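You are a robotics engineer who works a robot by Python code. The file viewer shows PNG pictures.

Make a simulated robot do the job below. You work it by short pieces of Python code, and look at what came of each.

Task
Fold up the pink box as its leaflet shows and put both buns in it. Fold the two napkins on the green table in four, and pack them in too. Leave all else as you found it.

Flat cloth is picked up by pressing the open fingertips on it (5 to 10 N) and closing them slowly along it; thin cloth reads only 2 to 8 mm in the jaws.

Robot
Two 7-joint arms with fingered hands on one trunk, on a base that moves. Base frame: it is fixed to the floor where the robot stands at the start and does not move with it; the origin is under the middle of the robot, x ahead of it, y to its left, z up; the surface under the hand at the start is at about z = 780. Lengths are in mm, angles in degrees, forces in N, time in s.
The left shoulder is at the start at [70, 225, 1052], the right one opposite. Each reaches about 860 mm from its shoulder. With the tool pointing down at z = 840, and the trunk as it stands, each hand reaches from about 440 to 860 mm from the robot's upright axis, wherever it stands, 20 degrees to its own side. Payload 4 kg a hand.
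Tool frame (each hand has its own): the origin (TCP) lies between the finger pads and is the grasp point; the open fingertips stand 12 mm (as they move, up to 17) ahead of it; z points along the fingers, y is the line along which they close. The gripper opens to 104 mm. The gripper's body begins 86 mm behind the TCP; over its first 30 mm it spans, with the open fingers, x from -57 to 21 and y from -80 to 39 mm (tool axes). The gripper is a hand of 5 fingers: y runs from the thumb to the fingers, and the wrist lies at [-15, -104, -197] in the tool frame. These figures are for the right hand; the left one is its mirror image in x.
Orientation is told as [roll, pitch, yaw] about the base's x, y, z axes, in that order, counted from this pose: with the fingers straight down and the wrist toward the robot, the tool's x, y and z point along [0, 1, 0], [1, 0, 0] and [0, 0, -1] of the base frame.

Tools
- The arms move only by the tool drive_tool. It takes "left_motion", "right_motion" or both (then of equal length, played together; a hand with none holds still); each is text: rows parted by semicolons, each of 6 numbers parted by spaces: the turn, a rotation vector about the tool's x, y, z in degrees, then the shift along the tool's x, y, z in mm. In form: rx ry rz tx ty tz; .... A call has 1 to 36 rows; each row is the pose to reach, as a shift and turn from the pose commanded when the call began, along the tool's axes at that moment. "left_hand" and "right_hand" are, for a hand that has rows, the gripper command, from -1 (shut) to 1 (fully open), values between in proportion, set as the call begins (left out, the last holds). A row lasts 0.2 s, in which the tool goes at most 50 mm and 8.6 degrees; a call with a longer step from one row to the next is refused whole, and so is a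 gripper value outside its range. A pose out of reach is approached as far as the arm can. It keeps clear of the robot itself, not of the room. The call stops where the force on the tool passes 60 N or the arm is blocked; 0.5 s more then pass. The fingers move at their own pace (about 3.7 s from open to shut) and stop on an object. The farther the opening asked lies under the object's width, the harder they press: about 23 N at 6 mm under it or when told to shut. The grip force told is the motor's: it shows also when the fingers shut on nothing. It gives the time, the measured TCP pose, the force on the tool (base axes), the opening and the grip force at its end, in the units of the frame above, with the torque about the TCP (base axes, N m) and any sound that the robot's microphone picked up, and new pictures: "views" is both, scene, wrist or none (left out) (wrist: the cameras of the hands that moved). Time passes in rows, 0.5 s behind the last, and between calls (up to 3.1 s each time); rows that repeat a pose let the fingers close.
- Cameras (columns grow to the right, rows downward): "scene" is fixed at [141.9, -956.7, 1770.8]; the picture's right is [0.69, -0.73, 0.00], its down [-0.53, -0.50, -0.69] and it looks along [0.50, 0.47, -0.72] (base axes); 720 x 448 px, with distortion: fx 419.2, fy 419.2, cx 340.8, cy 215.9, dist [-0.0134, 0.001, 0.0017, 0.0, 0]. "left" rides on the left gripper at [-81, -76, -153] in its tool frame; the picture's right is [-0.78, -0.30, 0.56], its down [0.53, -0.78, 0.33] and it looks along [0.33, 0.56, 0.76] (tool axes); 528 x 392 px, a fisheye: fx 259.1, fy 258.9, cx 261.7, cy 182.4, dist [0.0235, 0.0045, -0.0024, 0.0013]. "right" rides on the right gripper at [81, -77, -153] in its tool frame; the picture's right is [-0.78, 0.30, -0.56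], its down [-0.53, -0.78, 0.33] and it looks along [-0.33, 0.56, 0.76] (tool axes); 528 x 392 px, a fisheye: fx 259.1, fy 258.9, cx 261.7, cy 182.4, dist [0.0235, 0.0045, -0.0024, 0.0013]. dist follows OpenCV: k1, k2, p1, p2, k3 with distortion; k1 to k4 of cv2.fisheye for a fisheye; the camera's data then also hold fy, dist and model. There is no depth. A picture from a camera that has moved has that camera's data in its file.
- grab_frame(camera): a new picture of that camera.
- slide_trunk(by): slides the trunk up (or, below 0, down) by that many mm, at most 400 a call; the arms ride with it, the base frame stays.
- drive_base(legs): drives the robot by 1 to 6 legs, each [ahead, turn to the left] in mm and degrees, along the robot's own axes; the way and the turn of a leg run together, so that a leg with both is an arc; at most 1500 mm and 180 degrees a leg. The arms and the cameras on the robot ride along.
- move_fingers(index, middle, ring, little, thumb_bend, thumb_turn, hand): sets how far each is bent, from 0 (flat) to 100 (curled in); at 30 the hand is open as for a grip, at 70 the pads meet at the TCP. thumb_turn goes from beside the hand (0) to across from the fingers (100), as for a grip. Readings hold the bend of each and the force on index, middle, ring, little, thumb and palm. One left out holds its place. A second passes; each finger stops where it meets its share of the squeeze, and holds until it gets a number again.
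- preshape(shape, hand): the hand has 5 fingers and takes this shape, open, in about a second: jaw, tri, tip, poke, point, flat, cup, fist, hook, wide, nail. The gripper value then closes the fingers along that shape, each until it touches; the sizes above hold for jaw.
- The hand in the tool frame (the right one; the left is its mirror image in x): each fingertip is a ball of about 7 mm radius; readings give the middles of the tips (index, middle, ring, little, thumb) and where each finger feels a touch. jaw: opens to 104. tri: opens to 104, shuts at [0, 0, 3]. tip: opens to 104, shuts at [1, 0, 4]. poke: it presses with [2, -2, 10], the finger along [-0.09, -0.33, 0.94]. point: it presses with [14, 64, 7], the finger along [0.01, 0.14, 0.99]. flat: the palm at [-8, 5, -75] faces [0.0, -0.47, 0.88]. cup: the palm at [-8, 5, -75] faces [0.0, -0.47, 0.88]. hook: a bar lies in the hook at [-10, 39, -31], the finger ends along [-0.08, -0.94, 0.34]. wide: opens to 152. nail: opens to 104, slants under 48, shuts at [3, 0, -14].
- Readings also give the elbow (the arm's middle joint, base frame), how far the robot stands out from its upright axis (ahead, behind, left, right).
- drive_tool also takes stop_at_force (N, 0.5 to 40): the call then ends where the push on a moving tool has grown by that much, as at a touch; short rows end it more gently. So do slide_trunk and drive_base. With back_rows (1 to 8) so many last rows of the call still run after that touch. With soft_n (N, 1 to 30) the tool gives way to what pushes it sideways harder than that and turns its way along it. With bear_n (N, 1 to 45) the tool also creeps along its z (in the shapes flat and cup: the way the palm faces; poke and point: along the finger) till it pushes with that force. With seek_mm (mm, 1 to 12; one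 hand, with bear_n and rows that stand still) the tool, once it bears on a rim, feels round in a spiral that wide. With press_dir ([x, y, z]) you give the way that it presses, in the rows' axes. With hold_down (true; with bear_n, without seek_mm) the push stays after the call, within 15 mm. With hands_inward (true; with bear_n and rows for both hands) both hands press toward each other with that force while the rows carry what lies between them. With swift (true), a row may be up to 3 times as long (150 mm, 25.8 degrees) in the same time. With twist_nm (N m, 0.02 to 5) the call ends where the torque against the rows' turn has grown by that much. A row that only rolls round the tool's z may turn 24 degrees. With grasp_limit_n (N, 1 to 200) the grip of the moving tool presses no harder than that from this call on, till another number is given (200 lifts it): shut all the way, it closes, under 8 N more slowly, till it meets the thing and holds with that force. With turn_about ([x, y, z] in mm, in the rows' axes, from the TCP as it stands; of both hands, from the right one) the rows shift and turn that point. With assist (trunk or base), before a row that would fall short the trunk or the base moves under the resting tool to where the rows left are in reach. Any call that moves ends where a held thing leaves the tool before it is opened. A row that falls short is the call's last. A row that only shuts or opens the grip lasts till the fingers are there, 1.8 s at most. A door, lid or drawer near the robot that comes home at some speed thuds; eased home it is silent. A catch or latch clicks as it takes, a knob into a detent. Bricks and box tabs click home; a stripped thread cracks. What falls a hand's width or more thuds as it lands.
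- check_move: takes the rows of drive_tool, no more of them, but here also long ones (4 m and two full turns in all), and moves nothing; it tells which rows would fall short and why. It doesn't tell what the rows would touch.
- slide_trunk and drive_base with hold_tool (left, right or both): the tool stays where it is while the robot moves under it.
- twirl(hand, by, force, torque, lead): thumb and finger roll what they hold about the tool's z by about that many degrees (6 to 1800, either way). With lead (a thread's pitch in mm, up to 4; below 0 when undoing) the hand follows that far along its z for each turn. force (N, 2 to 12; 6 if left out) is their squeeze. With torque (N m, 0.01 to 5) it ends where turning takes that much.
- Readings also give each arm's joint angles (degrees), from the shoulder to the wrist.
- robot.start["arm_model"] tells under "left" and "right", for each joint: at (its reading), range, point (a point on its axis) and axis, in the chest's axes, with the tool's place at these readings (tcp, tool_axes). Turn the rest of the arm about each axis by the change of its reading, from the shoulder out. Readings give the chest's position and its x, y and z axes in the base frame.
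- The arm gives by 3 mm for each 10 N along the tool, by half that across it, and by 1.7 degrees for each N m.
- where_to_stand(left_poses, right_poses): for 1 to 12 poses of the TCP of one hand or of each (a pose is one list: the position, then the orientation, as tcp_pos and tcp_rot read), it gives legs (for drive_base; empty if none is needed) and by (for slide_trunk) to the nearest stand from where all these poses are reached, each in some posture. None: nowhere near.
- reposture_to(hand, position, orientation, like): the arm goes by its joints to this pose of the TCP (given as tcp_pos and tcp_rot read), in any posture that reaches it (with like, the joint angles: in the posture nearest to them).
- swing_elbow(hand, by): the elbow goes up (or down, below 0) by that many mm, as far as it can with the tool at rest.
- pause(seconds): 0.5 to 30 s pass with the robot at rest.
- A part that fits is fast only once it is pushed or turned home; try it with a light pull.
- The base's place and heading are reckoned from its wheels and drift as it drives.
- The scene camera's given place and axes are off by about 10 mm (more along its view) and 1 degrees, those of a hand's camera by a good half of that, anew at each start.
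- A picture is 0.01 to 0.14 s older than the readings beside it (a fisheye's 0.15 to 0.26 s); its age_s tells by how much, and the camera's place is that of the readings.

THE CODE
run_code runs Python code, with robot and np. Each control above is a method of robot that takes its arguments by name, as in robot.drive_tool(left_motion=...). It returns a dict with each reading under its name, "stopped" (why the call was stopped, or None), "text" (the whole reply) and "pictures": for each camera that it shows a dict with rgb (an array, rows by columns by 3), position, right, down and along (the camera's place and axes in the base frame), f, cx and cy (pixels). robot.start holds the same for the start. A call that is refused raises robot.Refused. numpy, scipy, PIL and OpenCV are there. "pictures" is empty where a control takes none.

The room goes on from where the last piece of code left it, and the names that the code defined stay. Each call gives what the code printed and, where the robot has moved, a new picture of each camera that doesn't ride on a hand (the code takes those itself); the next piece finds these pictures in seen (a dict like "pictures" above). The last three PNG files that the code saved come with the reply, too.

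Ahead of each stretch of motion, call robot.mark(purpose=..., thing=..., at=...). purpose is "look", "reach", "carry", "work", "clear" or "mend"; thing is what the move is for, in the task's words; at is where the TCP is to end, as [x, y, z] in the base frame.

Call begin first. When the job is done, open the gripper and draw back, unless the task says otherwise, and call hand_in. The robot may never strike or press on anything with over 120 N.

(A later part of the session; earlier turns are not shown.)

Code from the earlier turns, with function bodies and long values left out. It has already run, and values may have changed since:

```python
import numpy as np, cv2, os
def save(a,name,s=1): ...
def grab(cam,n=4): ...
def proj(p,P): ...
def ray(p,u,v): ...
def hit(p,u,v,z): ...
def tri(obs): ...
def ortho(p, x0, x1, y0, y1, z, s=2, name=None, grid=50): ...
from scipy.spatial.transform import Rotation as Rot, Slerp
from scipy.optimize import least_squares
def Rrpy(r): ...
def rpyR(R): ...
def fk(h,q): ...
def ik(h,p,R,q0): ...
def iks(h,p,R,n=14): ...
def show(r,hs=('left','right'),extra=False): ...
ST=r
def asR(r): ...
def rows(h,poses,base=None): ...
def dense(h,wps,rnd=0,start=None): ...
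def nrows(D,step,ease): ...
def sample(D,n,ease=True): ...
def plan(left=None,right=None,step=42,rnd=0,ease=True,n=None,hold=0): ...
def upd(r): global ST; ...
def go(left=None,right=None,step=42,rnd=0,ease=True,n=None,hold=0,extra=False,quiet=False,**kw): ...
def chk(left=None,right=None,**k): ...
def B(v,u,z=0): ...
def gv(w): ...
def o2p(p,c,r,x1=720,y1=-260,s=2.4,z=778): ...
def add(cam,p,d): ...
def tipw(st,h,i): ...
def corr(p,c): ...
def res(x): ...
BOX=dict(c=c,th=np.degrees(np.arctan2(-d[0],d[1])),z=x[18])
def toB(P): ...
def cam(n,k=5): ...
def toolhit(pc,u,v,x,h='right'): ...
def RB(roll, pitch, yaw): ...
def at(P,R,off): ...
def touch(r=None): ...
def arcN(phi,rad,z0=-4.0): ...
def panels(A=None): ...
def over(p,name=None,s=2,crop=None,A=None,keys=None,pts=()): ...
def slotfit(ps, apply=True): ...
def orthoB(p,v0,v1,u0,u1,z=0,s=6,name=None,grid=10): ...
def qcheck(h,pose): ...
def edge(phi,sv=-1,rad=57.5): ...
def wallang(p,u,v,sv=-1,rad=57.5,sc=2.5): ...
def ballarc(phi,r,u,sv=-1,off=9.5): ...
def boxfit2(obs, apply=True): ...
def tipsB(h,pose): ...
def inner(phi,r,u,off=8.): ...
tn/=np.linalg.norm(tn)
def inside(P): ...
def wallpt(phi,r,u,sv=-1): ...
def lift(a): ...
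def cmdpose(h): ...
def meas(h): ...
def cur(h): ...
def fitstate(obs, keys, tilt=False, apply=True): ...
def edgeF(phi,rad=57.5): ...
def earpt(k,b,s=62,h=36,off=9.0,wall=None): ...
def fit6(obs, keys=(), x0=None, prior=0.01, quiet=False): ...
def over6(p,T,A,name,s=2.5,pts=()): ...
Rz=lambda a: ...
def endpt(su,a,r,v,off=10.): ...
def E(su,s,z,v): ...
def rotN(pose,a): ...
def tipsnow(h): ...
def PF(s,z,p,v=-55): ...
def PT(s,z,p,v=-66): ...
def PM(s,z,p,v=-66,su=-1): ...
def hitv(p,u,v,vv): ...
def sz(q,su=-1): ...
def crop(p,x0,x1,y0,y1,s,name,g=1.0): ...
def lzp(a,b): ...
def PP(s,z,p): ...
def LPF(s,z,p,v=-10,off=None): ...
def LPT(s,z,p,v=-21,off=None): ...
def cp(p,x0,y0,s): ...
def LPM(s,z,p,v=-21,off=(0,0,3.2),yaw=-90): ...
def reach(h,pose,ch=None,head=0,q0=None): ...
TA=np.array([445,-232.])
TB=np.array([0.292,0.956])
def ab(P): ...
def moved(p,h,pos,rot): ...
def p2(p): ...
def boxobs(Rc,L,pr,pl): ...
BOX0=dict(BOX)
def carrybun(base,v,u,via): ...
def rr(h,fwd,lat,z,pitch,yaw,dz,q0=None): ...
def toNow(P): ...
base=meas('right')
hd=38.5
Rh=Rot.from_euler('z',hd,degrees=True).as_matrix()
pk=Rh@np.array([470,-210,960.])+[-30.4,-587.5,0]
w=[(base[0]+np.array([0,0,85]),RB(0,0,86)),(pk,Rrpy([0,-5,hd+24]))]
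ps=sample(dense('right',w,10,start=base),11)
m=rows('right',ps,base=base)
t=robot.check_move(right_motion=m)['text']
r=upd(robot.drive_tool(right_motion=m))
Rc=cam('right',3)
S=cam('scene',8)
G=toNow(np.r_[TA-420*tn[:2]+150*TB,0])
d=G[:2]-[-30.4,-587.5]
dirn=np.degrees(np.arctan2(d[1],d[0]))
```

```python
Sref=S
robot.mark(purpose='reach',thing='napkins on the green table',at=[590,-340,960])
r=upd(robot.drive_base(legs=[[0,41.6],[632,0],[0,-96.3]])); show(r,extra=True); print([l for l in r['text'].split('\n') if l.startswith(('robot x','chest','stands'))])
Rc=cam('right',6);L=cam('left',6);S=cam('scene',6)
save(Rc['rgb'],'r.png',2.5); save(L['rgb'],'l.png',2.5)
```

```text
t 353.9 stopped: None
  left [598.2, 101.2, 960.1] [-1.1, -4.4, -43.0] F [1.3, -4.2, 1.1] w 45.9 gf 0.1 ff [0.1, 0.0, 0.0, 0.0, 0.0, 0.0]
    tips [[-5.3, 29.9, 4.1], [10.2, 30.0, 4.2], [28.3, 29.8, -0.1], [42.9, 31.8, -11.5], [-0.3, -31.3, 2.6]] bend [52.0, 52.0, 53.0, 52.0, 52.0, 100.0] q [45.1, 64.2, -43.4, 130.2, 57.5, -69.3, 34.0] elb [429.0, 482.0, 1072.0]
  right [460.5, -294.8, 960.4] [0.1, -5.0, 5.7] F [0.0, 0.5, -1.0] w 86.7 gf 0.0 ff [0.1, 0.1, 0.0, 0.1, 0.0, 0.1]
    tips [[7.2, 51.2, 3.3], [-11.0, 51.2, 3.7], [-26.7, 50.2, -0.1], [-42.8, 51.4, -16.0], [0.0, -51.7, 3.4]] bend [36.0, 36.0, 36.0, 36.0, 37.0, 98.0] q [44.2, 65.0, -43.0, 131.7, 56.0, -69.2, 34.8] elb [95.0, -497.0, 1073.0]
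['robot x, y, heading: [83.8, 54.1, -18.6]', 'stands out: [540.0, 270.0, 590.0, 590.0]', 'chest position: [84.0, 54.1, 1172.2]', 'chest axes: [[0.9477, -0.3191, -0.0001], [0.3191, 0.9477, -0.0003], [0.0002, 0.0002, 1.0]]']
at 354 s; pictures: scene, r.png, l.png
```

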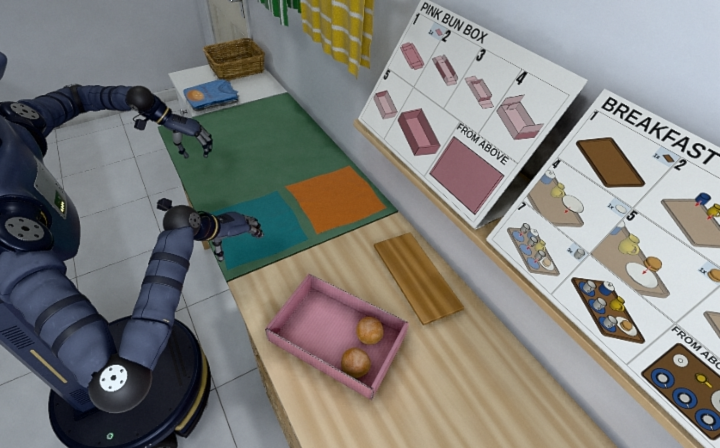

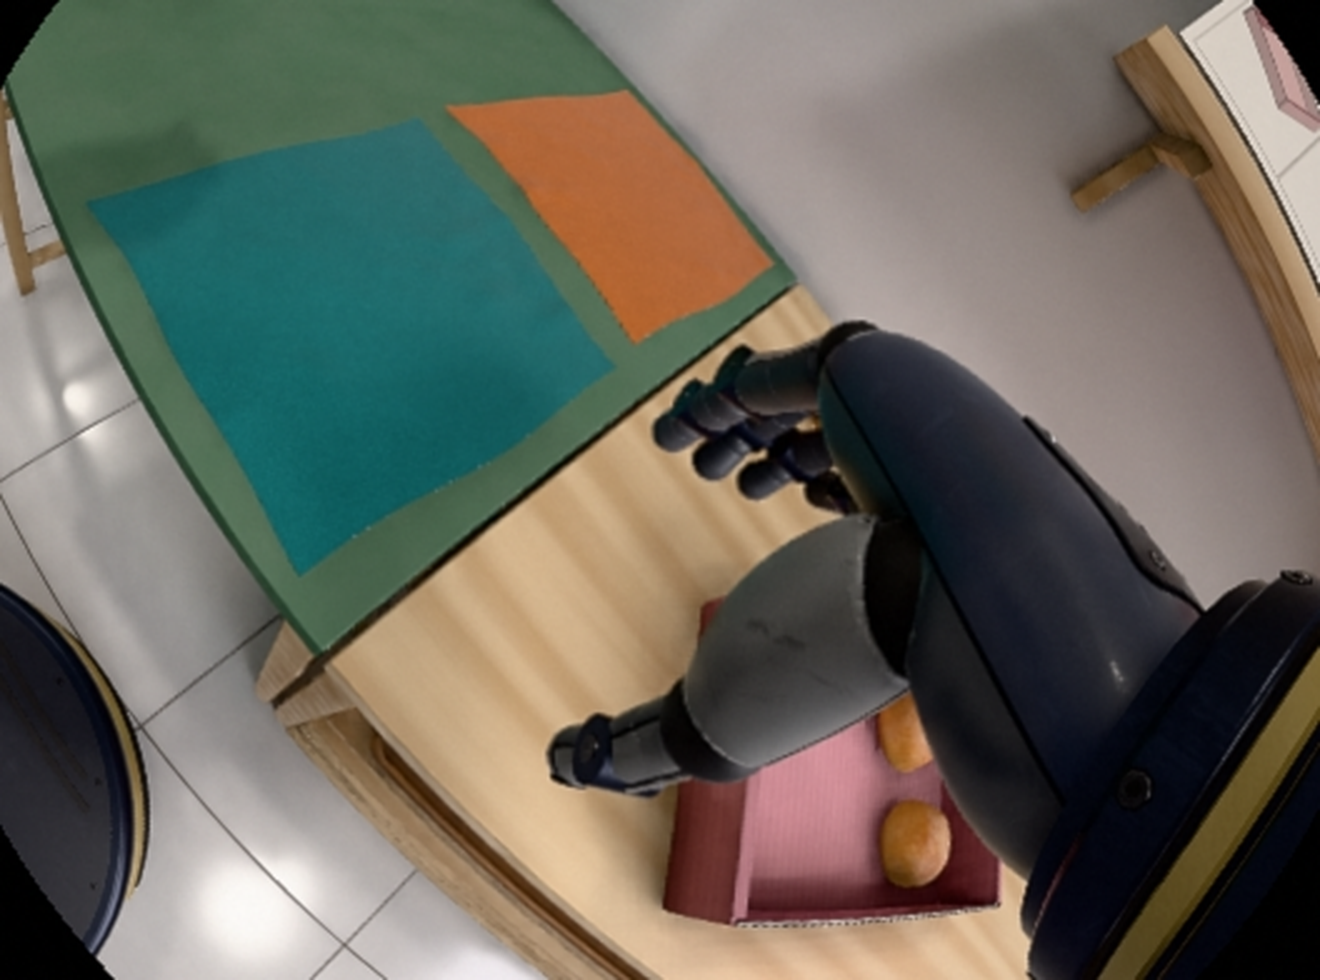

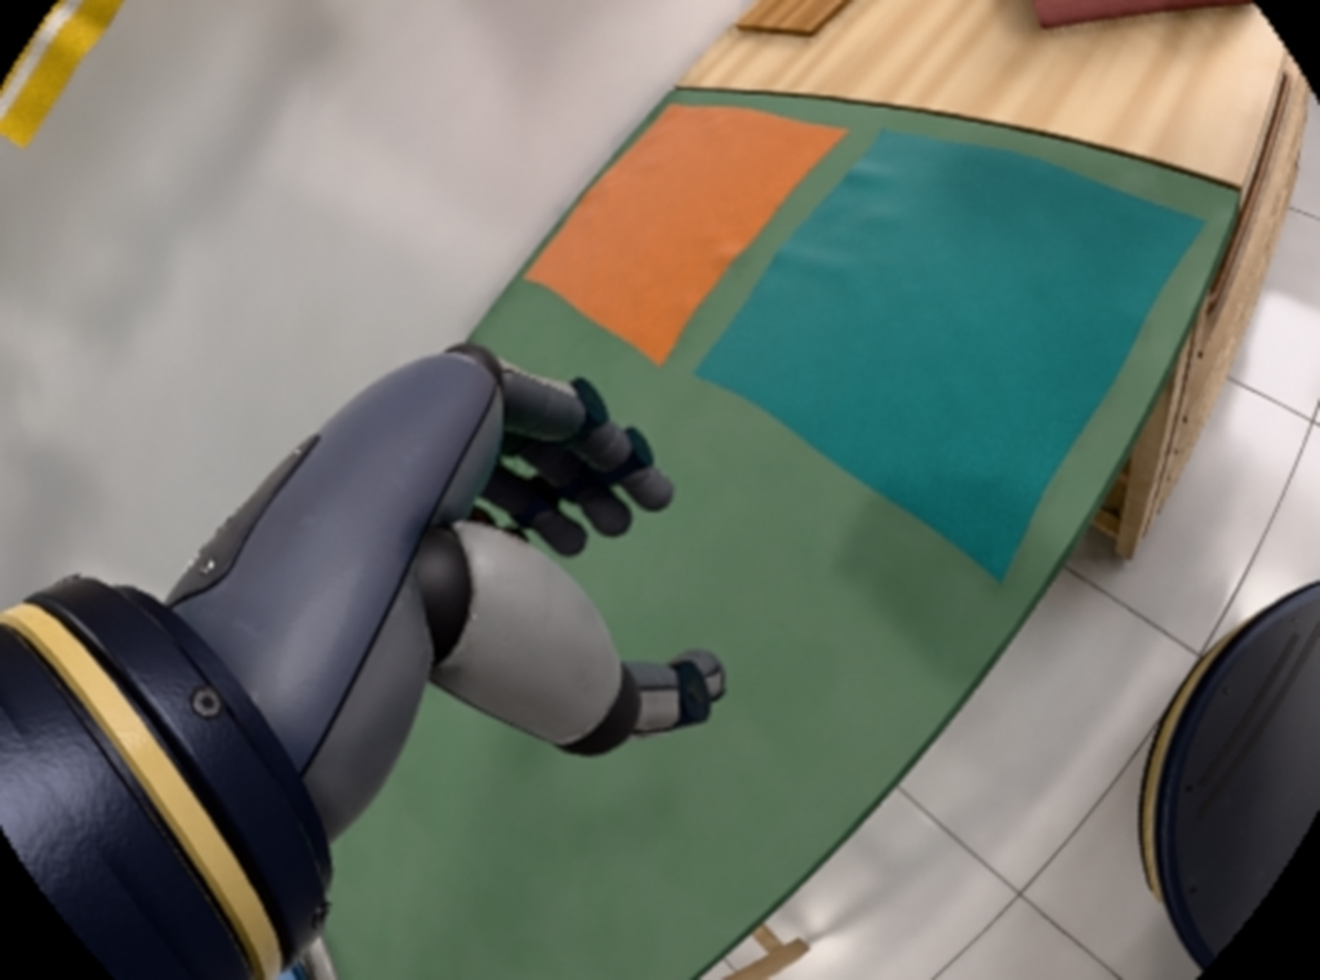

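```python
f25=lambda u,v:((u+.5)/2.5-.5,(v+.5)/2.5-.5)
cs={'tNL':((86,204),(1003,582),(53,259)),'tFL':((419,119),(694,372),(347,163)),'tFR':((617,367),(882,129),(474,355)),'tNR':((300,577),(1206,221),(151,482)),
    'oNL':((446,105),(661,367),(381,146)),'oFL':((628,90),(524,278),(639,63)),'oFR':((773,264),(672,105),(786,231)),'oNR':((636,344),(849,130),(509,338)),
    'gNR':((318,655),(1238,190),None),'gFR':((797,280),(678,88),(833,243))}
PT3={}
for k,(a,b,c) in cs.items():
    X,e=tri([(Rc,*f25(*a)),(L,*f25(*b))]); PT3[k]=X; print(k,X.round(1),np.round(e,1))
def shiftcam(p,x):
    M=Rot.from_euler('z',x[2],degrees=True).as_matrix(); q=dict(p); c=np.array([600,-300,0.]); q['position']=M@(p['position']-c)+c+np.r_[x[:2],0]
    for k in ('right','down','along'): q[k]=M@p[k]
    return q
def f(x):
    q=shiftcam(Sref,x); return np.concatenate([proj(q,np.r_[PT3[k][:2],x[3]])-np.array([190+(c[0]+.5)/4-.5,150+(c[1]+.5)/4-.5]) for k,(a,b,c) in cs.items() if c])
s=least_squares(f,[0,0,0,783]); print(s.x.round(1),s.fun.round(1))
s=least_squares(lambda x:f(np.r_[x,782]),[0,0,0]); print(s.x.round(1),s.fun.round(1))
```

```text
tNL [534.4  36.9 779.3] [0.5 0.5]
tFL [783.5 -48.7 779.7] [0.3 0.3]
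tFR [ 706.4 -296.2  778.5] [0.9 0.9]
tNR [ 453.9 -210.5  777.5] [0.1 0.1]
oNL [818.7 -49.8 779.9] [1.8 1.8]
oFL [1070.7 -135.9  778.6] [1.5 1.5]
oFR [ 984.6 -382.4  779.8] [2.1 2.1]
oNR [ 738.8 -299.4  778.2] [1.7 1.7]
gNR [ 429.3 -239.8  777.4] [2.4 2.4]
gFR [ 993.5 -415.9  780.5] [3.3 3.3]
[-1.900e+01  3.100e+00 -7.000e-01  7.809e+02] [-0.3  0.4  0.4  0.1  1.2  0.3 -0.6 -0.1 -0.3 -0.2  0.7 -0.7  0.4  0.1
  0.6 -0.5 -2.   0.6]
[-18.4   3.9  -0.7] [-0.4  0.4  0.4  0.1  1.2  0.3 -0.7 -0.  -0.3 -0.3  0.7 -0.8  0.4  0.1
  0.6 -0.5 -1.9  0.5]
at 354 s; pictures: none, as the robot has not moved
```

```python
SX=s.x.copy()
def camS(k=6): return shiftcam(cam('scene',k),SX)
GO=np.array([429.3,-239.8]);GT=-17.6;GZ=779.
def RG(): return Rot.from_euler('z',GT,degrees=True).as_matrix()
def G(a,b,z=0): return RG()@np.array([a,b,z],float)+np.r_[GO,GZ]
def toG(P): return RG().T@(np.asarray(P,float)-np.r_[GO,GZ])
def orthoG(p,a0,a1,b0,b1,z=1,s=3,name=None,grid=20,gain=1.3,pts=()):
    As=a1-np.arange(int((a1-a0)*s))/s; Bs=b1-np.arange(int((b1-b0)*s))/s
    A,Bb=np.meshgrid(As,Bs,indexing='ij'); W=np.stack([A,Bb,np.full_like(A,z)],-1)@RG().T+np.r_[GO,GZ]
    uv=proj(p,W).astype(np.float32); im=cv2.remap(np.clip(np.asarray(p['rgb'],float)*gain,0,255).astype(np.uint8),uv[...,0],uv[...,1],cv2.INTER_CUBIC); o=im.copy()
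    for v in range(int(np.ceil(a0/grid)*grid),int(a1),grid): cv2.line(o,(0,int((a1-v)*s)),(im.shape[1],int((a1-v)*s)),(255,255,255),1)
    for u in range(int(np.ceil(b0/grid)*grid),int(b1),grid): cv2.line(o,(int((b1-u)*s),0),(int((b1-u)*s),im.shape[0]),(255,255,255),1)
    im=cv2.addWeighted(im,.85,o,.15,0)
    for v in range(int(np.ceil(a0/grid)*grid),int(a1),grid): cv2.putText(im,str(v),(2,int((a1-v)*s)),0,.4,(255,255,0),1)
    for u in range(int(np.ceil(b0/grid)*grid),int(b1),grid): cv2.putText(im,str(u),(int((b1-u)*s),12),0,.4,(255,255,0),1)
    for q in pts: cv2.circle(im,(int((b1-q[1])*s),int((a1-q[0])*s)),4,(255,0,0),1)
    if name: save(im,name)
    return im
for k,X in PT3.items(): print(k,toG(X).round(1))
print('robot',toG([83.8,54.1,GZ]))
orthoG(Rc,-10,340,0,330,name='a.png');orthoG(L,-10,340,0,330,name='b.png');orthoG(shiftcam(Sref,SX),-10,620,0,330,s=1.6,name='c.png');
```

```text
tNL [ 16.5 295.6   0.3]
tFL [279.9 289.2   0.7]
tFR [281.2  30.   -0.5]
tNR [14.6 35.3 -1.5]
oNL [313.8 298.8   0.9]
oFL [ 5.80e+02  2.93e+02 -4.00e-01]
oFR [572.4  32.    0.8]
oNR [313.1  36.7  -0.8]
gNR [-0.   0.  -1.6]
gFR [591.    2.8   1.5]
robot [-418.19388661  175.67394001    0.        ]
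at 354 s; pictures: a.png, b.png, c.png
```

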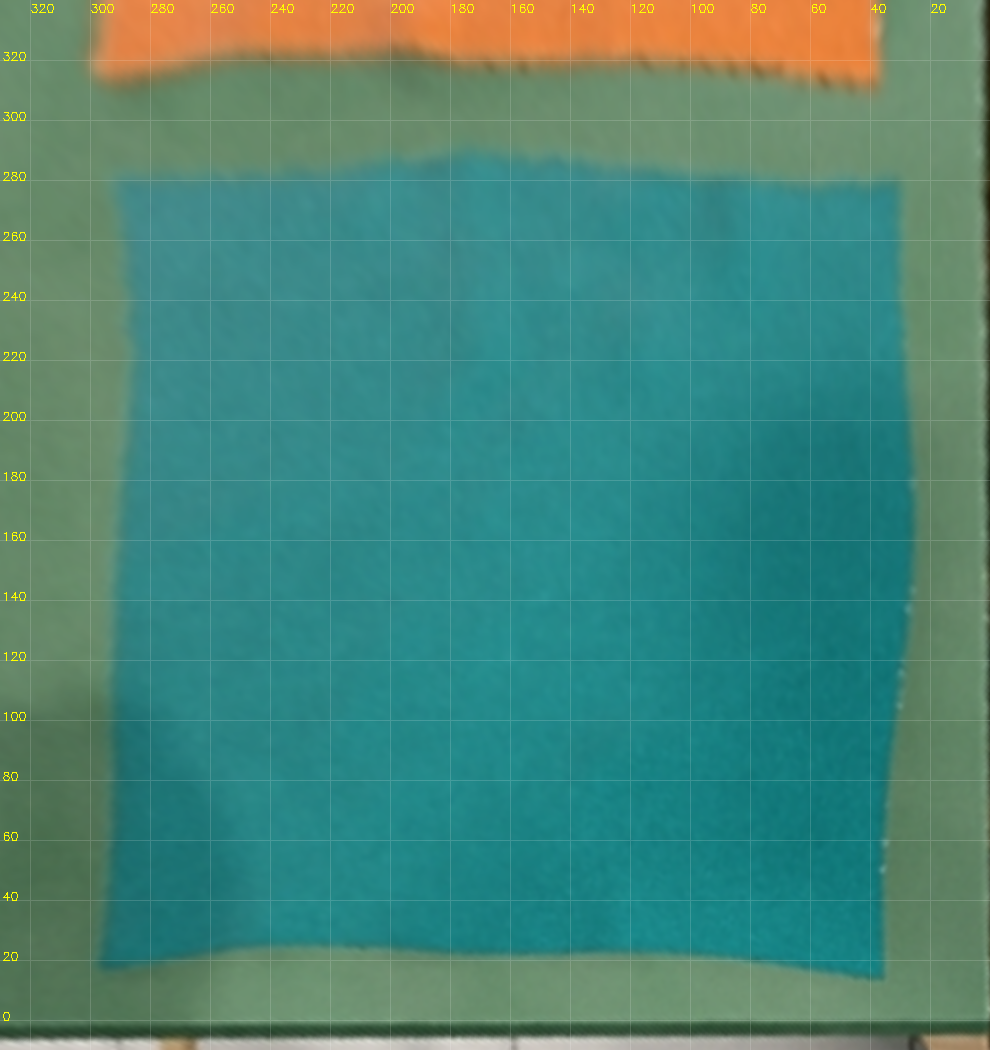

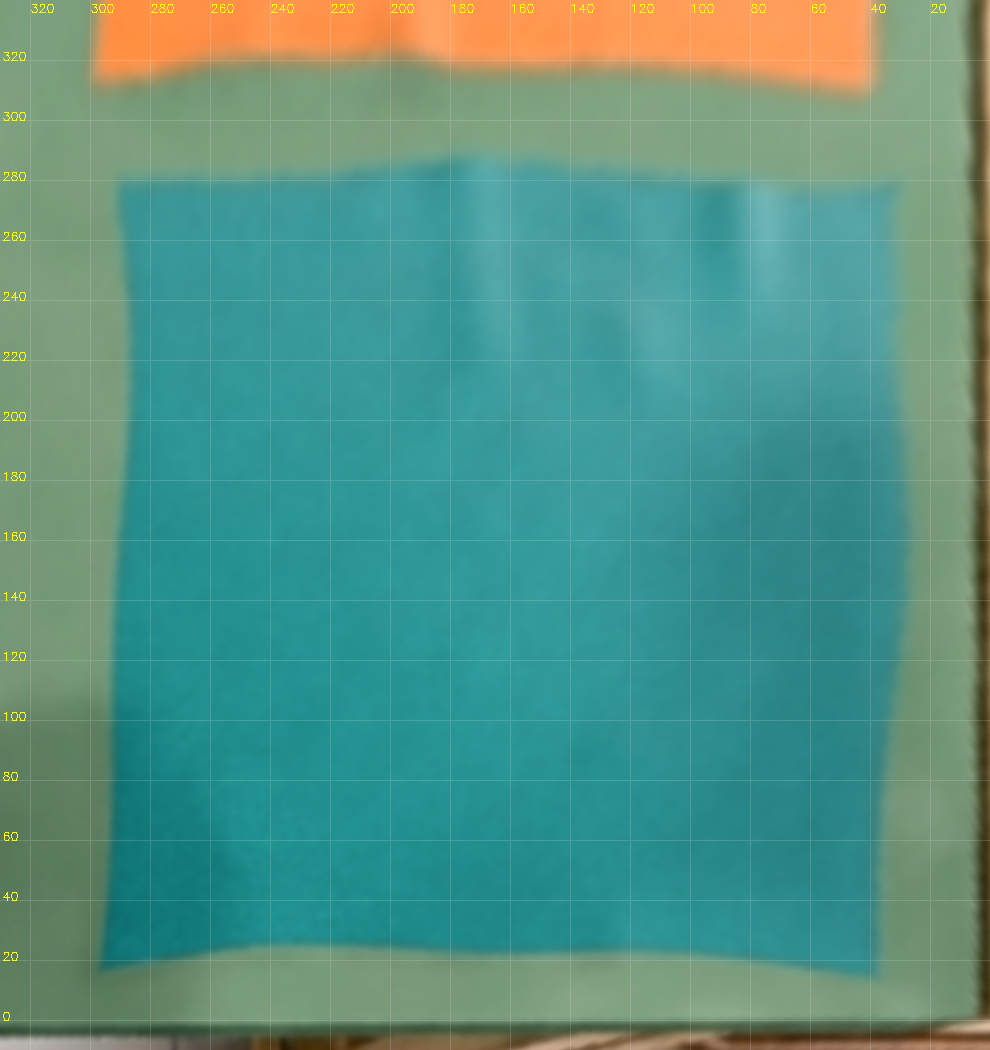

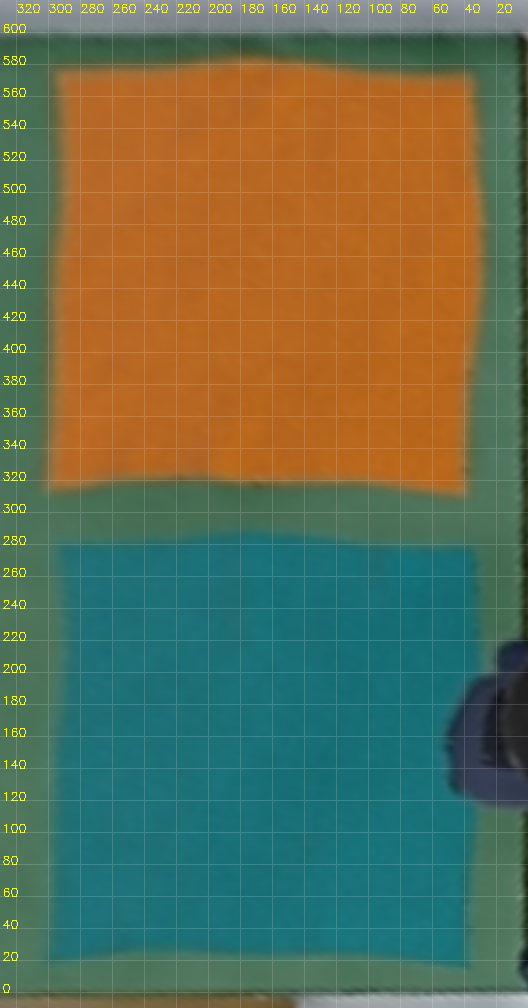

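```python
def RGp(pitch,yaw,roll=0):
    # pitch about the table's b axis, after the yaw
    return RG()@Rot.from_euler('y',pitch,degrees=True).as_matrix()@Rrpy([roll,0,yaw])
def tipsG(h,pose=None):
    pose=pose or meas(h); return np.round([toG(pose[0]+pose[1]@np.array(t)) for t in ST[h+'_fingertips']],1)
def two(wl,wr,bl,br,n=None,rnd=8,step=38,hold=0,ease=True,check=True,**kw):
    Dl=dense('left',wl,rnd,start=bl);Dr=dense('right',wr,rnd,start=br); n=n or max(nrows(Dl,step,ease),nrows(Dr,step,ease))
    a=sample(Dl,n,ease);b=sample(Dr,n,ease)
    m=dict(left_motion=rows('left',a+[a[-1]]*hold,base=bl),right_motion=rows('right',b+[b[-1]]*hold,base=br))
    if check:
        t=robot.check_move(**m)['text']
        if not t.startswith('every'): print(t); raise RuntimeError('short')
    r=upd(robot.drive_tool(**m,**kw)); show(r,extra=True); return r
YI=10
gl=(G(254,270,12),RGp(-.5,-YI)); gr=(G(252,51,12),RGp(-.5,YI))
up=lambda p,d:(p[0]+np.array([0,0,d]),p[1])
robot.mark(purpose='reach',thing='teal napkin: far corners',at=[float(x) for x in gr[0]])
r=two([(G(235,285,90),RGp(-2,-14)),up(gl,22)],[(G(235,35,90),RGp(-2,14)),up(gr,22)],meas('left'),meas('right'),left_hand=gv(32),right_hand=gv(32),grasp_limit_n=200)
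Rc=cam('right',4);L=cam('left',4)
save(Rc['rgb'],'r.png',2); save(L['rgb'],'l.png',2)
for h in ('left','right'):
    W=tipsnow(h); print(h,np.round([toG(x) for x in W],1).tolist())
a=orthoG(L,200,320,220,330,s=5,grid=10);b=orthoG(Rc,200,320,0,110,s=5,grid=10);save(np.hstack([a,b]),'o.png')
```

```text
t 356.8 stopped: None
  left [752.9, -59.1, 813.0] [-0.1, -0.5, -27.7] F [0.4, -1.8, 1.7] w 31.3 gf 0.0 ff [0.0, 0.1, 0.1, 0.0, 0.1, 0.0]
    tips [[-6.2, 22.8, 4.0], [10.1, 22.6, 4.2], [28.3, 24.1, -0.2], [42.5, 26.5, -11.7], [0.7, -24.0, 3.4]] bend [58.0, 58.0, 58.0, 58.0, 58.0, 100.0] q [53.2, 22.0, -57.8, 75.4, 31.7, -64.0, 36.9] elb [499.0, 265.0, 993.0]
  right [685.0, -267.4, 812.8] [-0.1, -0.5, -7.5] F [1.7, 0.1, 0.8] w 32.3 gf 0.1 ff [0.0, 0.0, 0.1, 0.0, 0.0, 0.0]
    tips [[6.3, 23.0, 3.7], [-11.1, 23.2, 4.2], [-27.0, 24.7, 0.4], [-43.0, 25.9, -12.4], [0.2, -22.5, 2.8]] bend [58.0, 58.0, 58.0, 57.0, 57.0, 100.0] q [53.0, 22.8, -57.1, 75.1, 33.3, -62.8, 33.5] elb [284.0, -369.0, 994.0]
  > left joints allow a turn about the tool's z of: [80.0, -90.0]
  > right joints allow a turn about the tool's z of: [90.0, -80.0]
left [[275.9, 260.4, 30.0], [279.0, 277.1, 30.0], [282.4, 292.9, 34.0], [286.4, 306.7, 46.0], [230.5, 274.3, 31.0]]
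right [[274.2, 60.6, 30.0], [276.5, 43.4, 30.0], [280.4, 27.9, 34.0], [285.2, 12.6, 46.0], [229.4, 46.3, 31.0]]
at 357 s; pictures: scene, r.png, l.png, o.png
```

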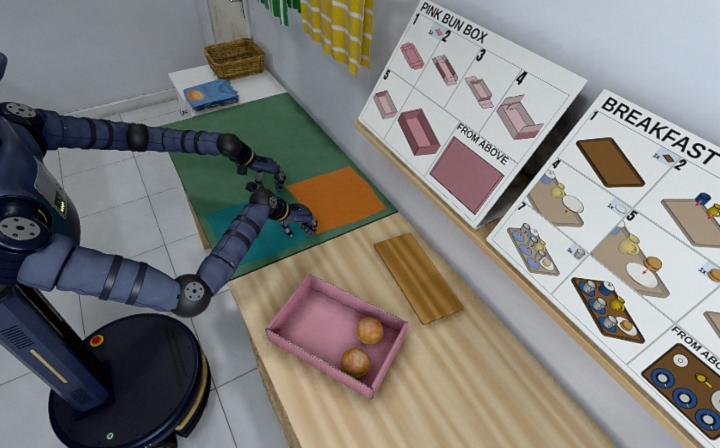

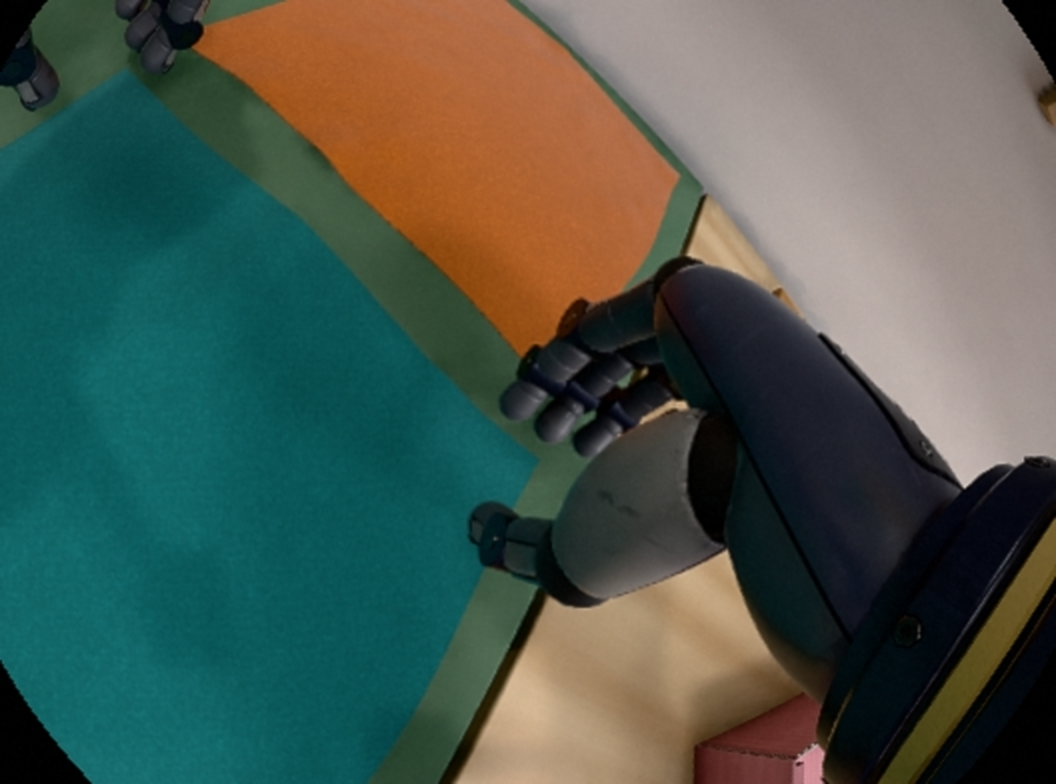

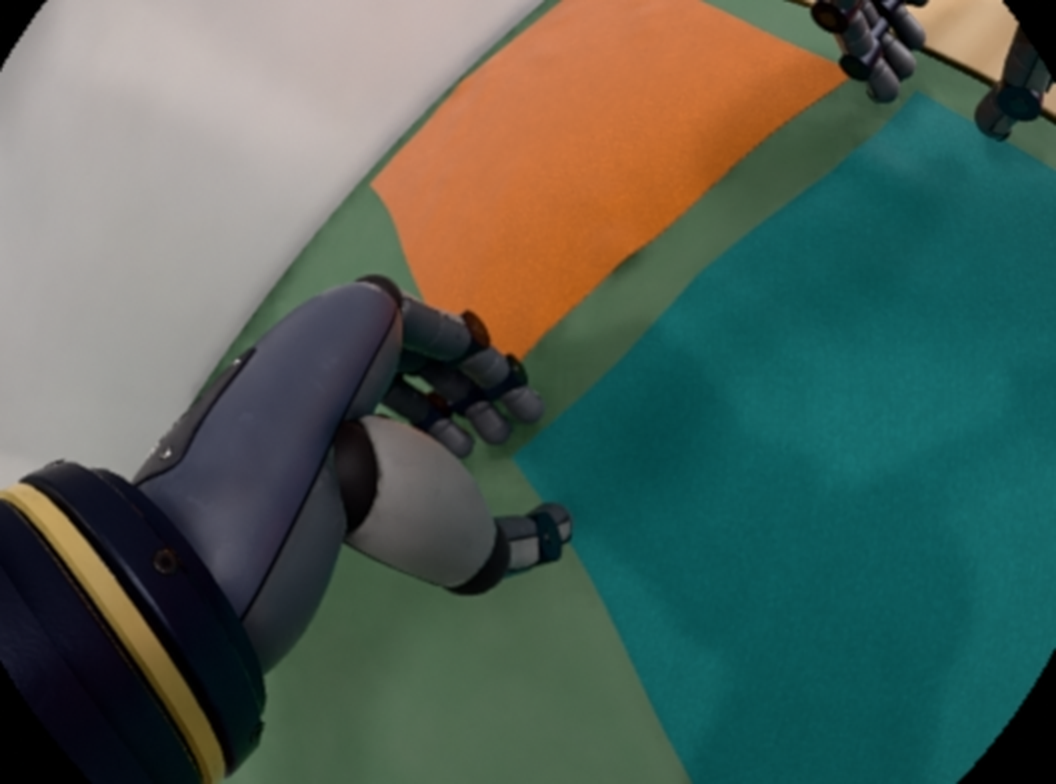

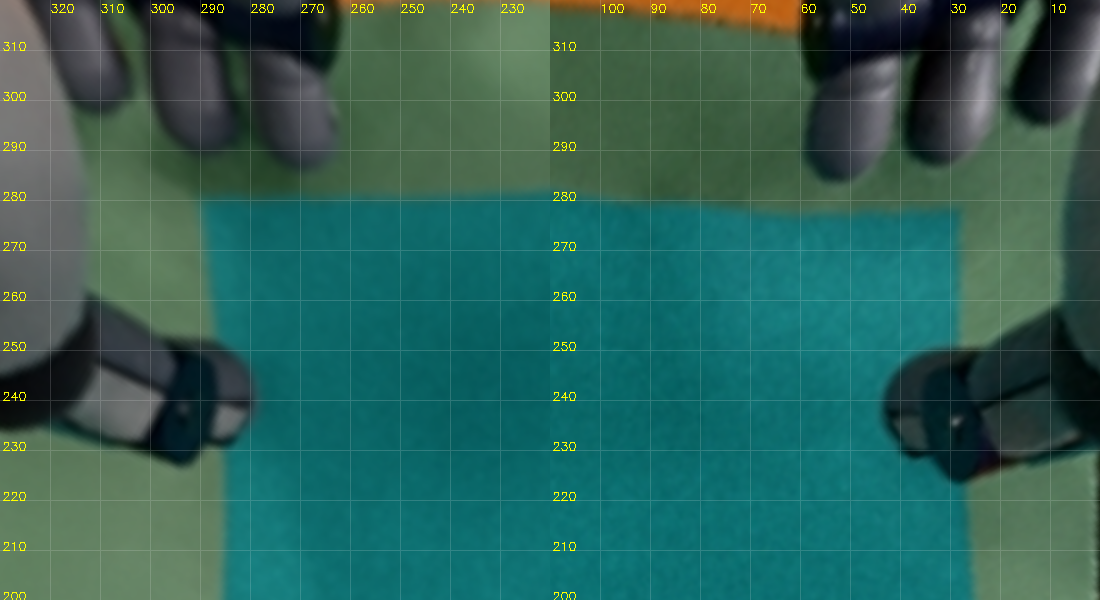

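```python
bl,br=up(gl,22),up(gr,22)
gl=(G(250,270,13),gl[1]); gr=(G(248,50,13),gr[1])
robot.mark(purpose='work',thing='teal napkin: pinch the far corners',at=[float(x) for x in gr[0]])
r=two([gl],[gr],bl,br,n=3,rnd=0)
Z='0 0 0 0 0 0'
r=upd(robot.drive_tool(left_motion=';'.join([Z]*4),right_motion=';'.join([Z]*4),bear_n=7)); show(r); touch(); print(tipsG('left').tolist(),tipsG('right').tolist())
r=upd(robot.drive_tool(left_motion=';'.join([Z]*8),right_motion=';'.join([Z]*8),bear_n=7,left_hand=-1,right_hand=-1,grasp_limit_n=200)); show(r,extra=True); touch(); print(tipsG('left').tolist(),tipsG('right').tolist())
Rc=cam('right',4);L=cam('left',4)
save(Rc['rgb'],'r.png',2); save(L['rgb'],'l.png',2)
a=Rc['rgb'][150:300,190:340];b=L['rgb'][150:300,190:340];save(np.clip(np.hstack([b,a])*1.5,0,255),'o.png',4.5)
```

```text
t 357.9 stopped: None
  left [749.1, -57.7, 792.7] [-0.1, -0.5, -27.7] F [0.5, -2.6, 3.2] w 31.6 gf 0.2 ff [0.0, 0.0, 0.1, 0.0, 0.0, 0.0]
    tips [[-6.2, 22.8, 4.0], [10.1, 22.6, 4.2], [28.3, 24.1, -0.2], [42.5, 26.5, -11.7], [0.7, -24.0, 3.4]] bend [58.0, 58.0, 58.0, 58.0, 58.0, 100.0] q [51.4, 21.7, -58.2, 74.4, 30.3, -61.8, 37.2] elb [494.0, 266.0, 985.0]
  right [680.8, -267.9, 793.0] [-0.1, -0.6, -7.5] F [1.3, 1.1, 3.2] w 32.3 gf 0.1 ff [0.1, 0.0, 0.0, 0.0, 0.1, 0.1]
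    tips [[6.3, 23.0, 3.7], [-11.1, 23.2, 4.2], [-27.0, 24.7, 0.4], [-43.0, 25.9, -12.4], [0.2, -22.5, 2.8]] bend [58.0, 58.0, 58.0, 57.0, 57.0, 100.0] q [51.2, 22.7, -57.3, 74.1, 32.1, -60.5, 33.7] elb [279.0, -367.0, 986.0]
  > left joints allow a turn about the tool's z of: [80.0, -90.0]
  > right joints allow a turn about the tool's z of: [90.0, -80.0]
t 359.2 stopped: None
  left [748.7, -57.5, 792.4] [-0.1, -0.6, -27.7] F [1.5, -1.7, 7.4] w 33.0 gf 0.1 ff [0.0, 0.1, 0.0, 0.0, 0.4, 0.0]
  right [681.1, -267.1, 793.3] [-0.1, -0.6, -7.6] F [1.2, 1.0, 6.5] w 31.3 gf 0.1 ff [0.1, 0.1, 0.1, 0.1, 0.6, 0.0]
  > left joints allow a turn about the tool's z of: [80.0, -90.0]
  > right joints allow a turn about the tool's z of: [90.0, -80.0]
['left_touch: [-, -, -, -, [-2.7, -27.0, 12.3]]', 'right_touch: [-, -, -, -, [3.5, -27.0, 11.9]]']
[[270.7, 260.2, 9.6], [273.4, 276.3, 9.4], [278.0, 294.0, 13.8], [282.8, 307.6, 25.3], [225.9, 275.2, 9.7]] [[269.9, 60.3, 10.8], [273.1, 43.2, 10.4], [277.3, 27.8, 14.2], [281.1, 12.3, 27.0], [226.1, 46.4, 11.3]]
t 362.3 stopped: None
  left [748.5, -57.7, 792.3] [0.0, -0.7, -27.7] F [1.7, -2.6, 6.4] w 0.0 gf 23.4 ff [0.0, 0.0, 0.0, 0.0, 0.0, 0.0]
    tips [[-6.0, 0.7, 4.1], [8.1, 0.6, 3.9], [28.3, -0.1, -0.1], [43.4, 1.1, -12.2], [-0.4, -5.3, 0.4]] bend [71.0, 71.0, 72.0, 72.0, 68.0, 100.0] q [51.2, 21.7, -58.1, 74.3, 30.1, -61.5, 37.2] elb [493.0, 266.0, 984.0]
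  right [680.4, -268.6, 791.5] [-0.2, -0.8, -7.6] F [-2.3, -0.1, 7.8] w 0.0 gf 23.0 ff [0.0, 0.0, 0.0, 0.0, 0.0, 0.1]
    tips [[6.4, -0.6, 3.4], [-7.6, -3.5, 2.2], [-26.7, -0.2, 0.6], [-42.8, 2.6, -11.5], [0.6, -6.9, 0.5]] bend [71.0, 73.0, 72.0, 72.0, 68.0, 100.0] q [51.1, 22.6, -57.3, 73.8, 31.8, -60.2, 33.6] elb [279.0, -366.0, 985.0]
  > left joints allow a turn about the tool's z of: [80.0, -90.0]
  > right joints allow a turn about the tool's z of: [90.0, -70.0]
[]
[[248.9, 264.1, 9.2], [251.3, 278.0, 9.4], [254.1, 298.0, 13.4], [257.7, 312.7, 25.5], [243.9, 270.6, 12.8]] [[246.4, 54.7, 9.1], [246.0, 40.4, 10.3], [252.5, 22.1, 12.0], [257.9, 6.8, 24.2], [241.2, 47.9, 11.9]]
at 362 s; pictures: scene, r.png, l.png, o.png
```

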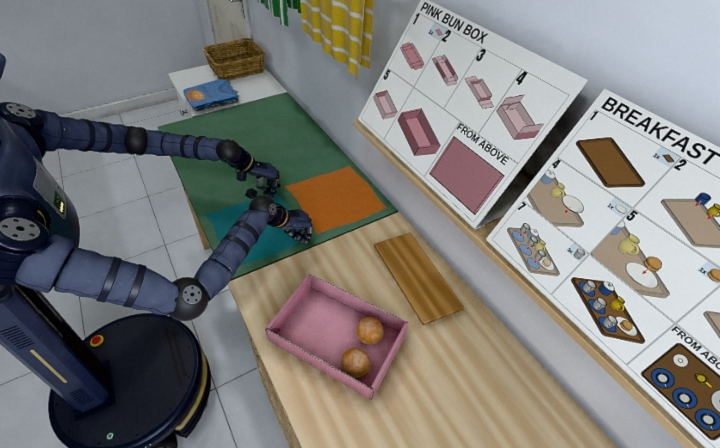

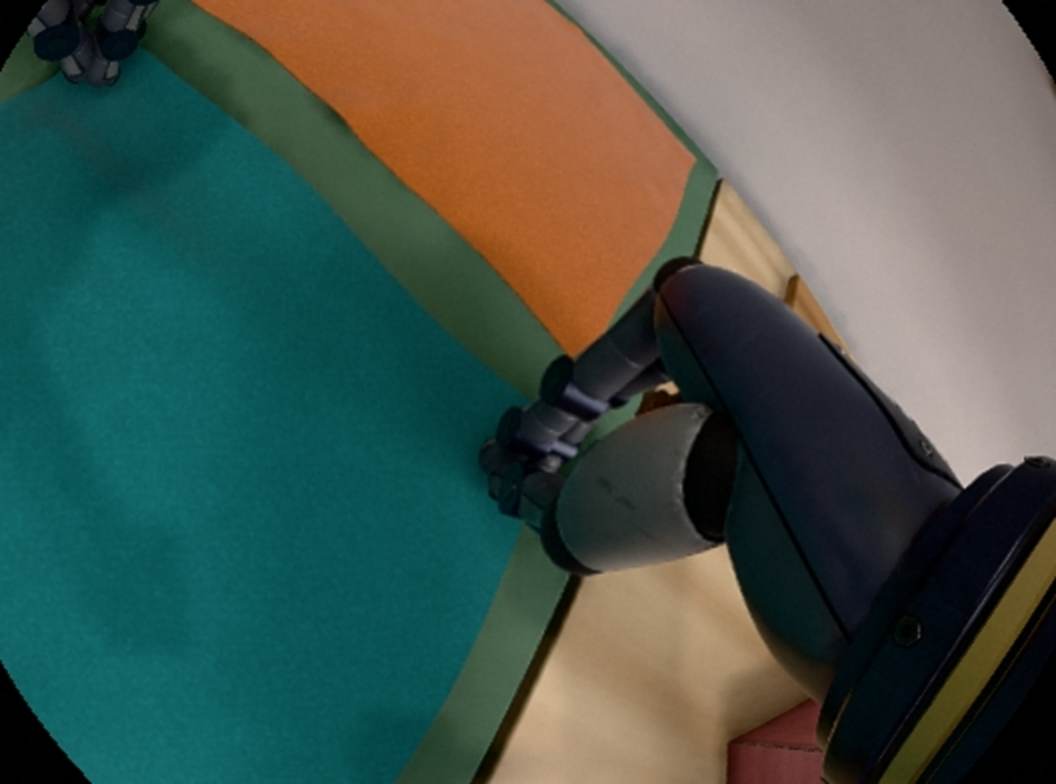

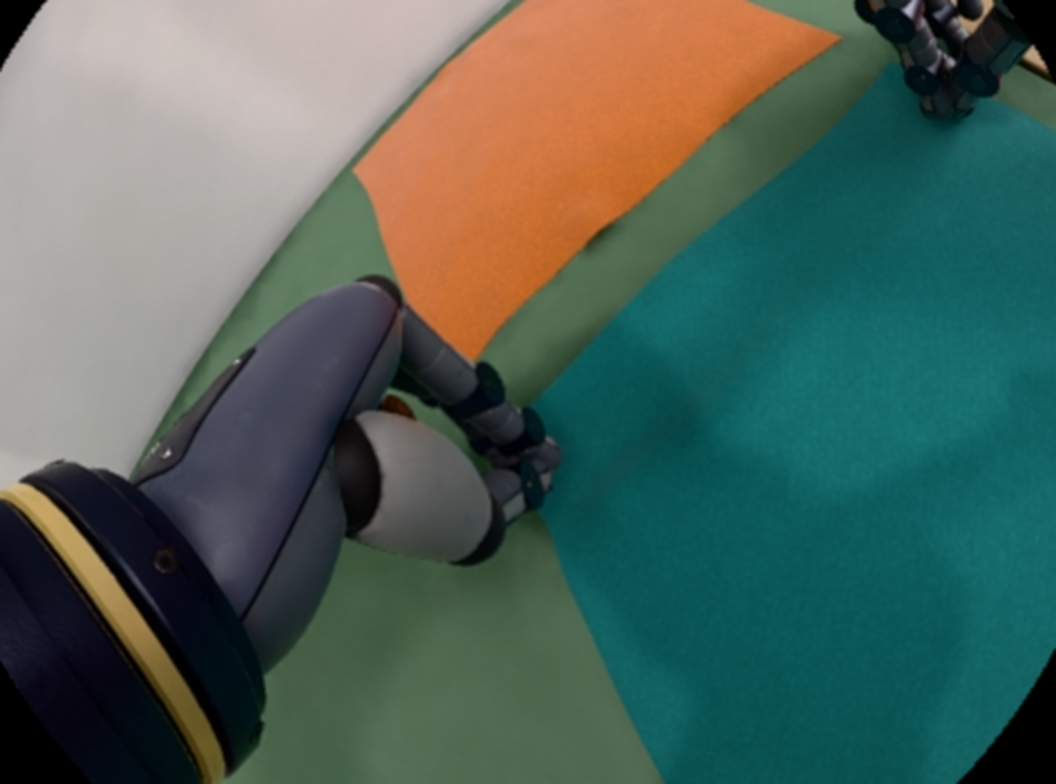

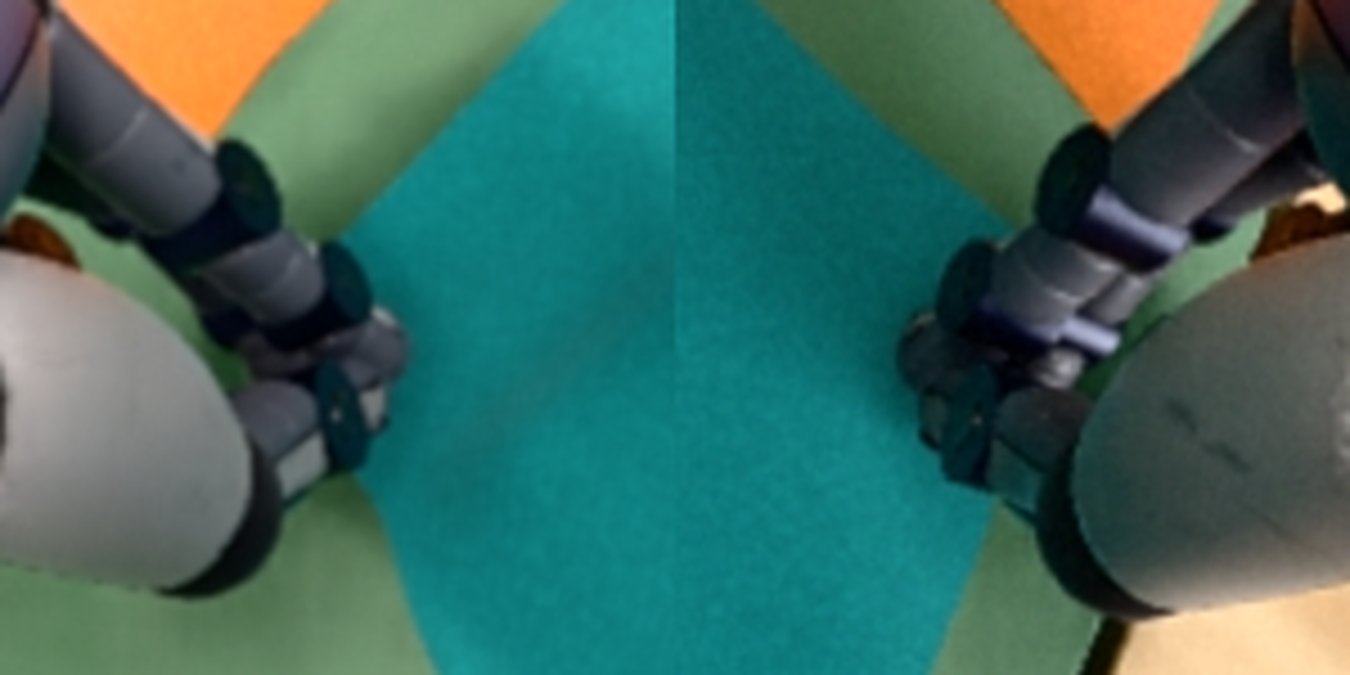

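```python
for h in ('left','right'):
    p,R,x=cmdpose(h); print(h,toG(p).round(1),toG(meas(h)[0]).round(1),x.round(1))
print(r['text'])
L=cam('left',10);Rc=cam('right',10)
a=orthoG(L,180,320,190,330,s=4.5,grid=10,gain=1.6);b=orthoG(Rc,180,320,0,140,s=4.5,grid=10,gain=1.6);save(np.hstack([a,b]),'o.png')
crop(Rc,0,100,0,70,12,'a.png',1.8);crop(L,420,528,0,80,11,'b.png',1.8)
print(robot.start['text'][:3000])
```

```text
left [250.3 269.6   9.1] [249.2 270.1  13.3] [ 0.9 -0.8 -4.2 -0.   0.   0. ]
right [248.2  49.6   7.2] [248.1  48.5  12.5] [ 0.5  1.  -5.3 -0.  -0.  -0. ]
time_s: 362.3
left_tcp_pos: [748.5, -57.7, 792.3]
left_tcp_rot: [0.0, -0.7, -27.7]
left_wrist_force: [1.7, -2.6, 6.4]
left_mean force: [1.26, -2.8, 6.46]
left_moment: [0.41, 0.14, 0.03]
left_grip_width: 0.0
left_grip_force: 23.4
left_shape: jaw
left_bend: [71.0, 71.0, 72.0, 72.0, 68.0, 100.0]
left_finger forces: [0.0, 0.0, 0.0, 0.0, 0.0, 0.0]
left_fingertips: [[-6.0, 0.7, 4.1], [8.1, 0.6, 3.9], [28.3, -0.1, -0.1], [43.4, 1.1, -12.2], [-0.4, -5.3, 0.4]]
left_joint angles: [51.2, 21.7, -58.1, 74.3, 30.1, -61.5, 37.2]
left_elbow: [493.0, 266.0, 984.0]
right_tcp_pos: [680.4, -268.6, 791.5]
right_tcp_rot: [-0.2, -0.8, -7.6]
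right_wrist_force: [-2.3, -0.1, 7.8]
right_mean force: [-1.08, 0.49, 5.2]
right_moment: [-0.2, 0.15, -0.08]
right_grip_width: 0.0
right_grip_force: 23.0
right_shape: jaw
right_bend: [71.0, 73.0, 72.0, 72.0, 68.0, 100.0]
right_finger forces: [0.0, 0.0, 0.0, 0.0, 0.0, 0.1]
right_fingertips: [[6.4, -0.6, 3.4], [-7.6, -3.5, 2.2], [-26.7, -0.2, 0.6], [-42.8, 2.6, -11.5], [0.6, -6.9, 0.5]]
right_joint angles: [51.1, 22.6, -57.3, 73.8, 31.8, -60.2, 33.6]
right_elbow: [279.0, -366.0, 985.0]
left joints allow a turn about the tool's z of: [80.0, -90.0]
right joints allow a turn about the tool's z of: [90.0, -70.0]
trunk travel left (down, up): [-667.0, 273.0]
robot x, y, heading: [83.8, 54.1, -18.6]
stands out: [710.0, 270.0, 410.0, 420.0]
chest position: [82.0, 54.2, 1171.8]
chest axes: [[0.9479, -0.3185, 0.0017], [0.3185, 0.9479, 0.0002], [-0.0017, 0.0004, 1.0]]
time_s: 0.0
left_tcp_pos: [577.7, 23.1, 1002.3]
left_tcp_rot: [0.1, 0.0, 0.1]
left_wrist_force: [0.0, 0.0, 0.0]
left_moment: [0.0, 0.0, 0.0]
left_grip_width: 103.7
left_grip_force: 0.0
left_shape: jaw
left_bend: [30.0, 30.0, 30.0, 30.0, 30.0, 97.0]
left_finger forces: [0.0, 0.1, 0.0, 0.1, 0.0, 0.1]
left_fingertips: [[-6.3, 57.7, 3.8], [10.7, 59.3, 4.3], [28.2, 60.0, 0.0], [43.0, 56.8, -19.5], [-0.5, -59.4, 2.7]]
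left_joint angles: [97.5, 19.6, -73.4, 93.3, 62.5, -96.9, 68.0]
left_elbow: [384.0, 317.0, 1099.0]
right_tcp_pos: [408.1, -376.6, 979.7]
right_tcp_rot: [0.0, -0.1, 0.1]
right_wrist_force: [0.0, 0.0, 0.0]
right_moment: [0.0, 0.0, 0.0]
right_grip_width: 103.7
right_grip_force: 0.1
right_shape: jaw
right_bend: [30.0, 30.0, 30.0, 30.0, 30.0, 97.0]
right_finger forces: [0.0, 0.0, 0.1, 0.0, 0.0, 0.0]
right_fingertips: [[6.4, 58.2, 3.4], [-11.5, 59.3, 4.4], [-27.9, 59.6, 0.2], [-43.2, 55.7, -18.9], [0.1, -59.0, 1.6]]
right_joint angles: [18.1, 134.9, -18.0, 128.9, 110.2, -34.7, 28.6]
right_elbow: [17.0, -463.0, 1275.0]
trunk travel left (down, up): [-547.0, 393.0]
robot x, y, heading: [3.2, -2.1, 0.2]
stands out: [650.0, 270.0, 390.0, 540.0]
chest position: [0.1, -0.1, 1051.7]
chest axes: [[1.0, 0.0, -0.0001], [0.0, 1.0, 0.0001], [0.0001, -0.0001, 1.0]]
at 362 s; pictures: scene, o.png, a.png, b.png
```

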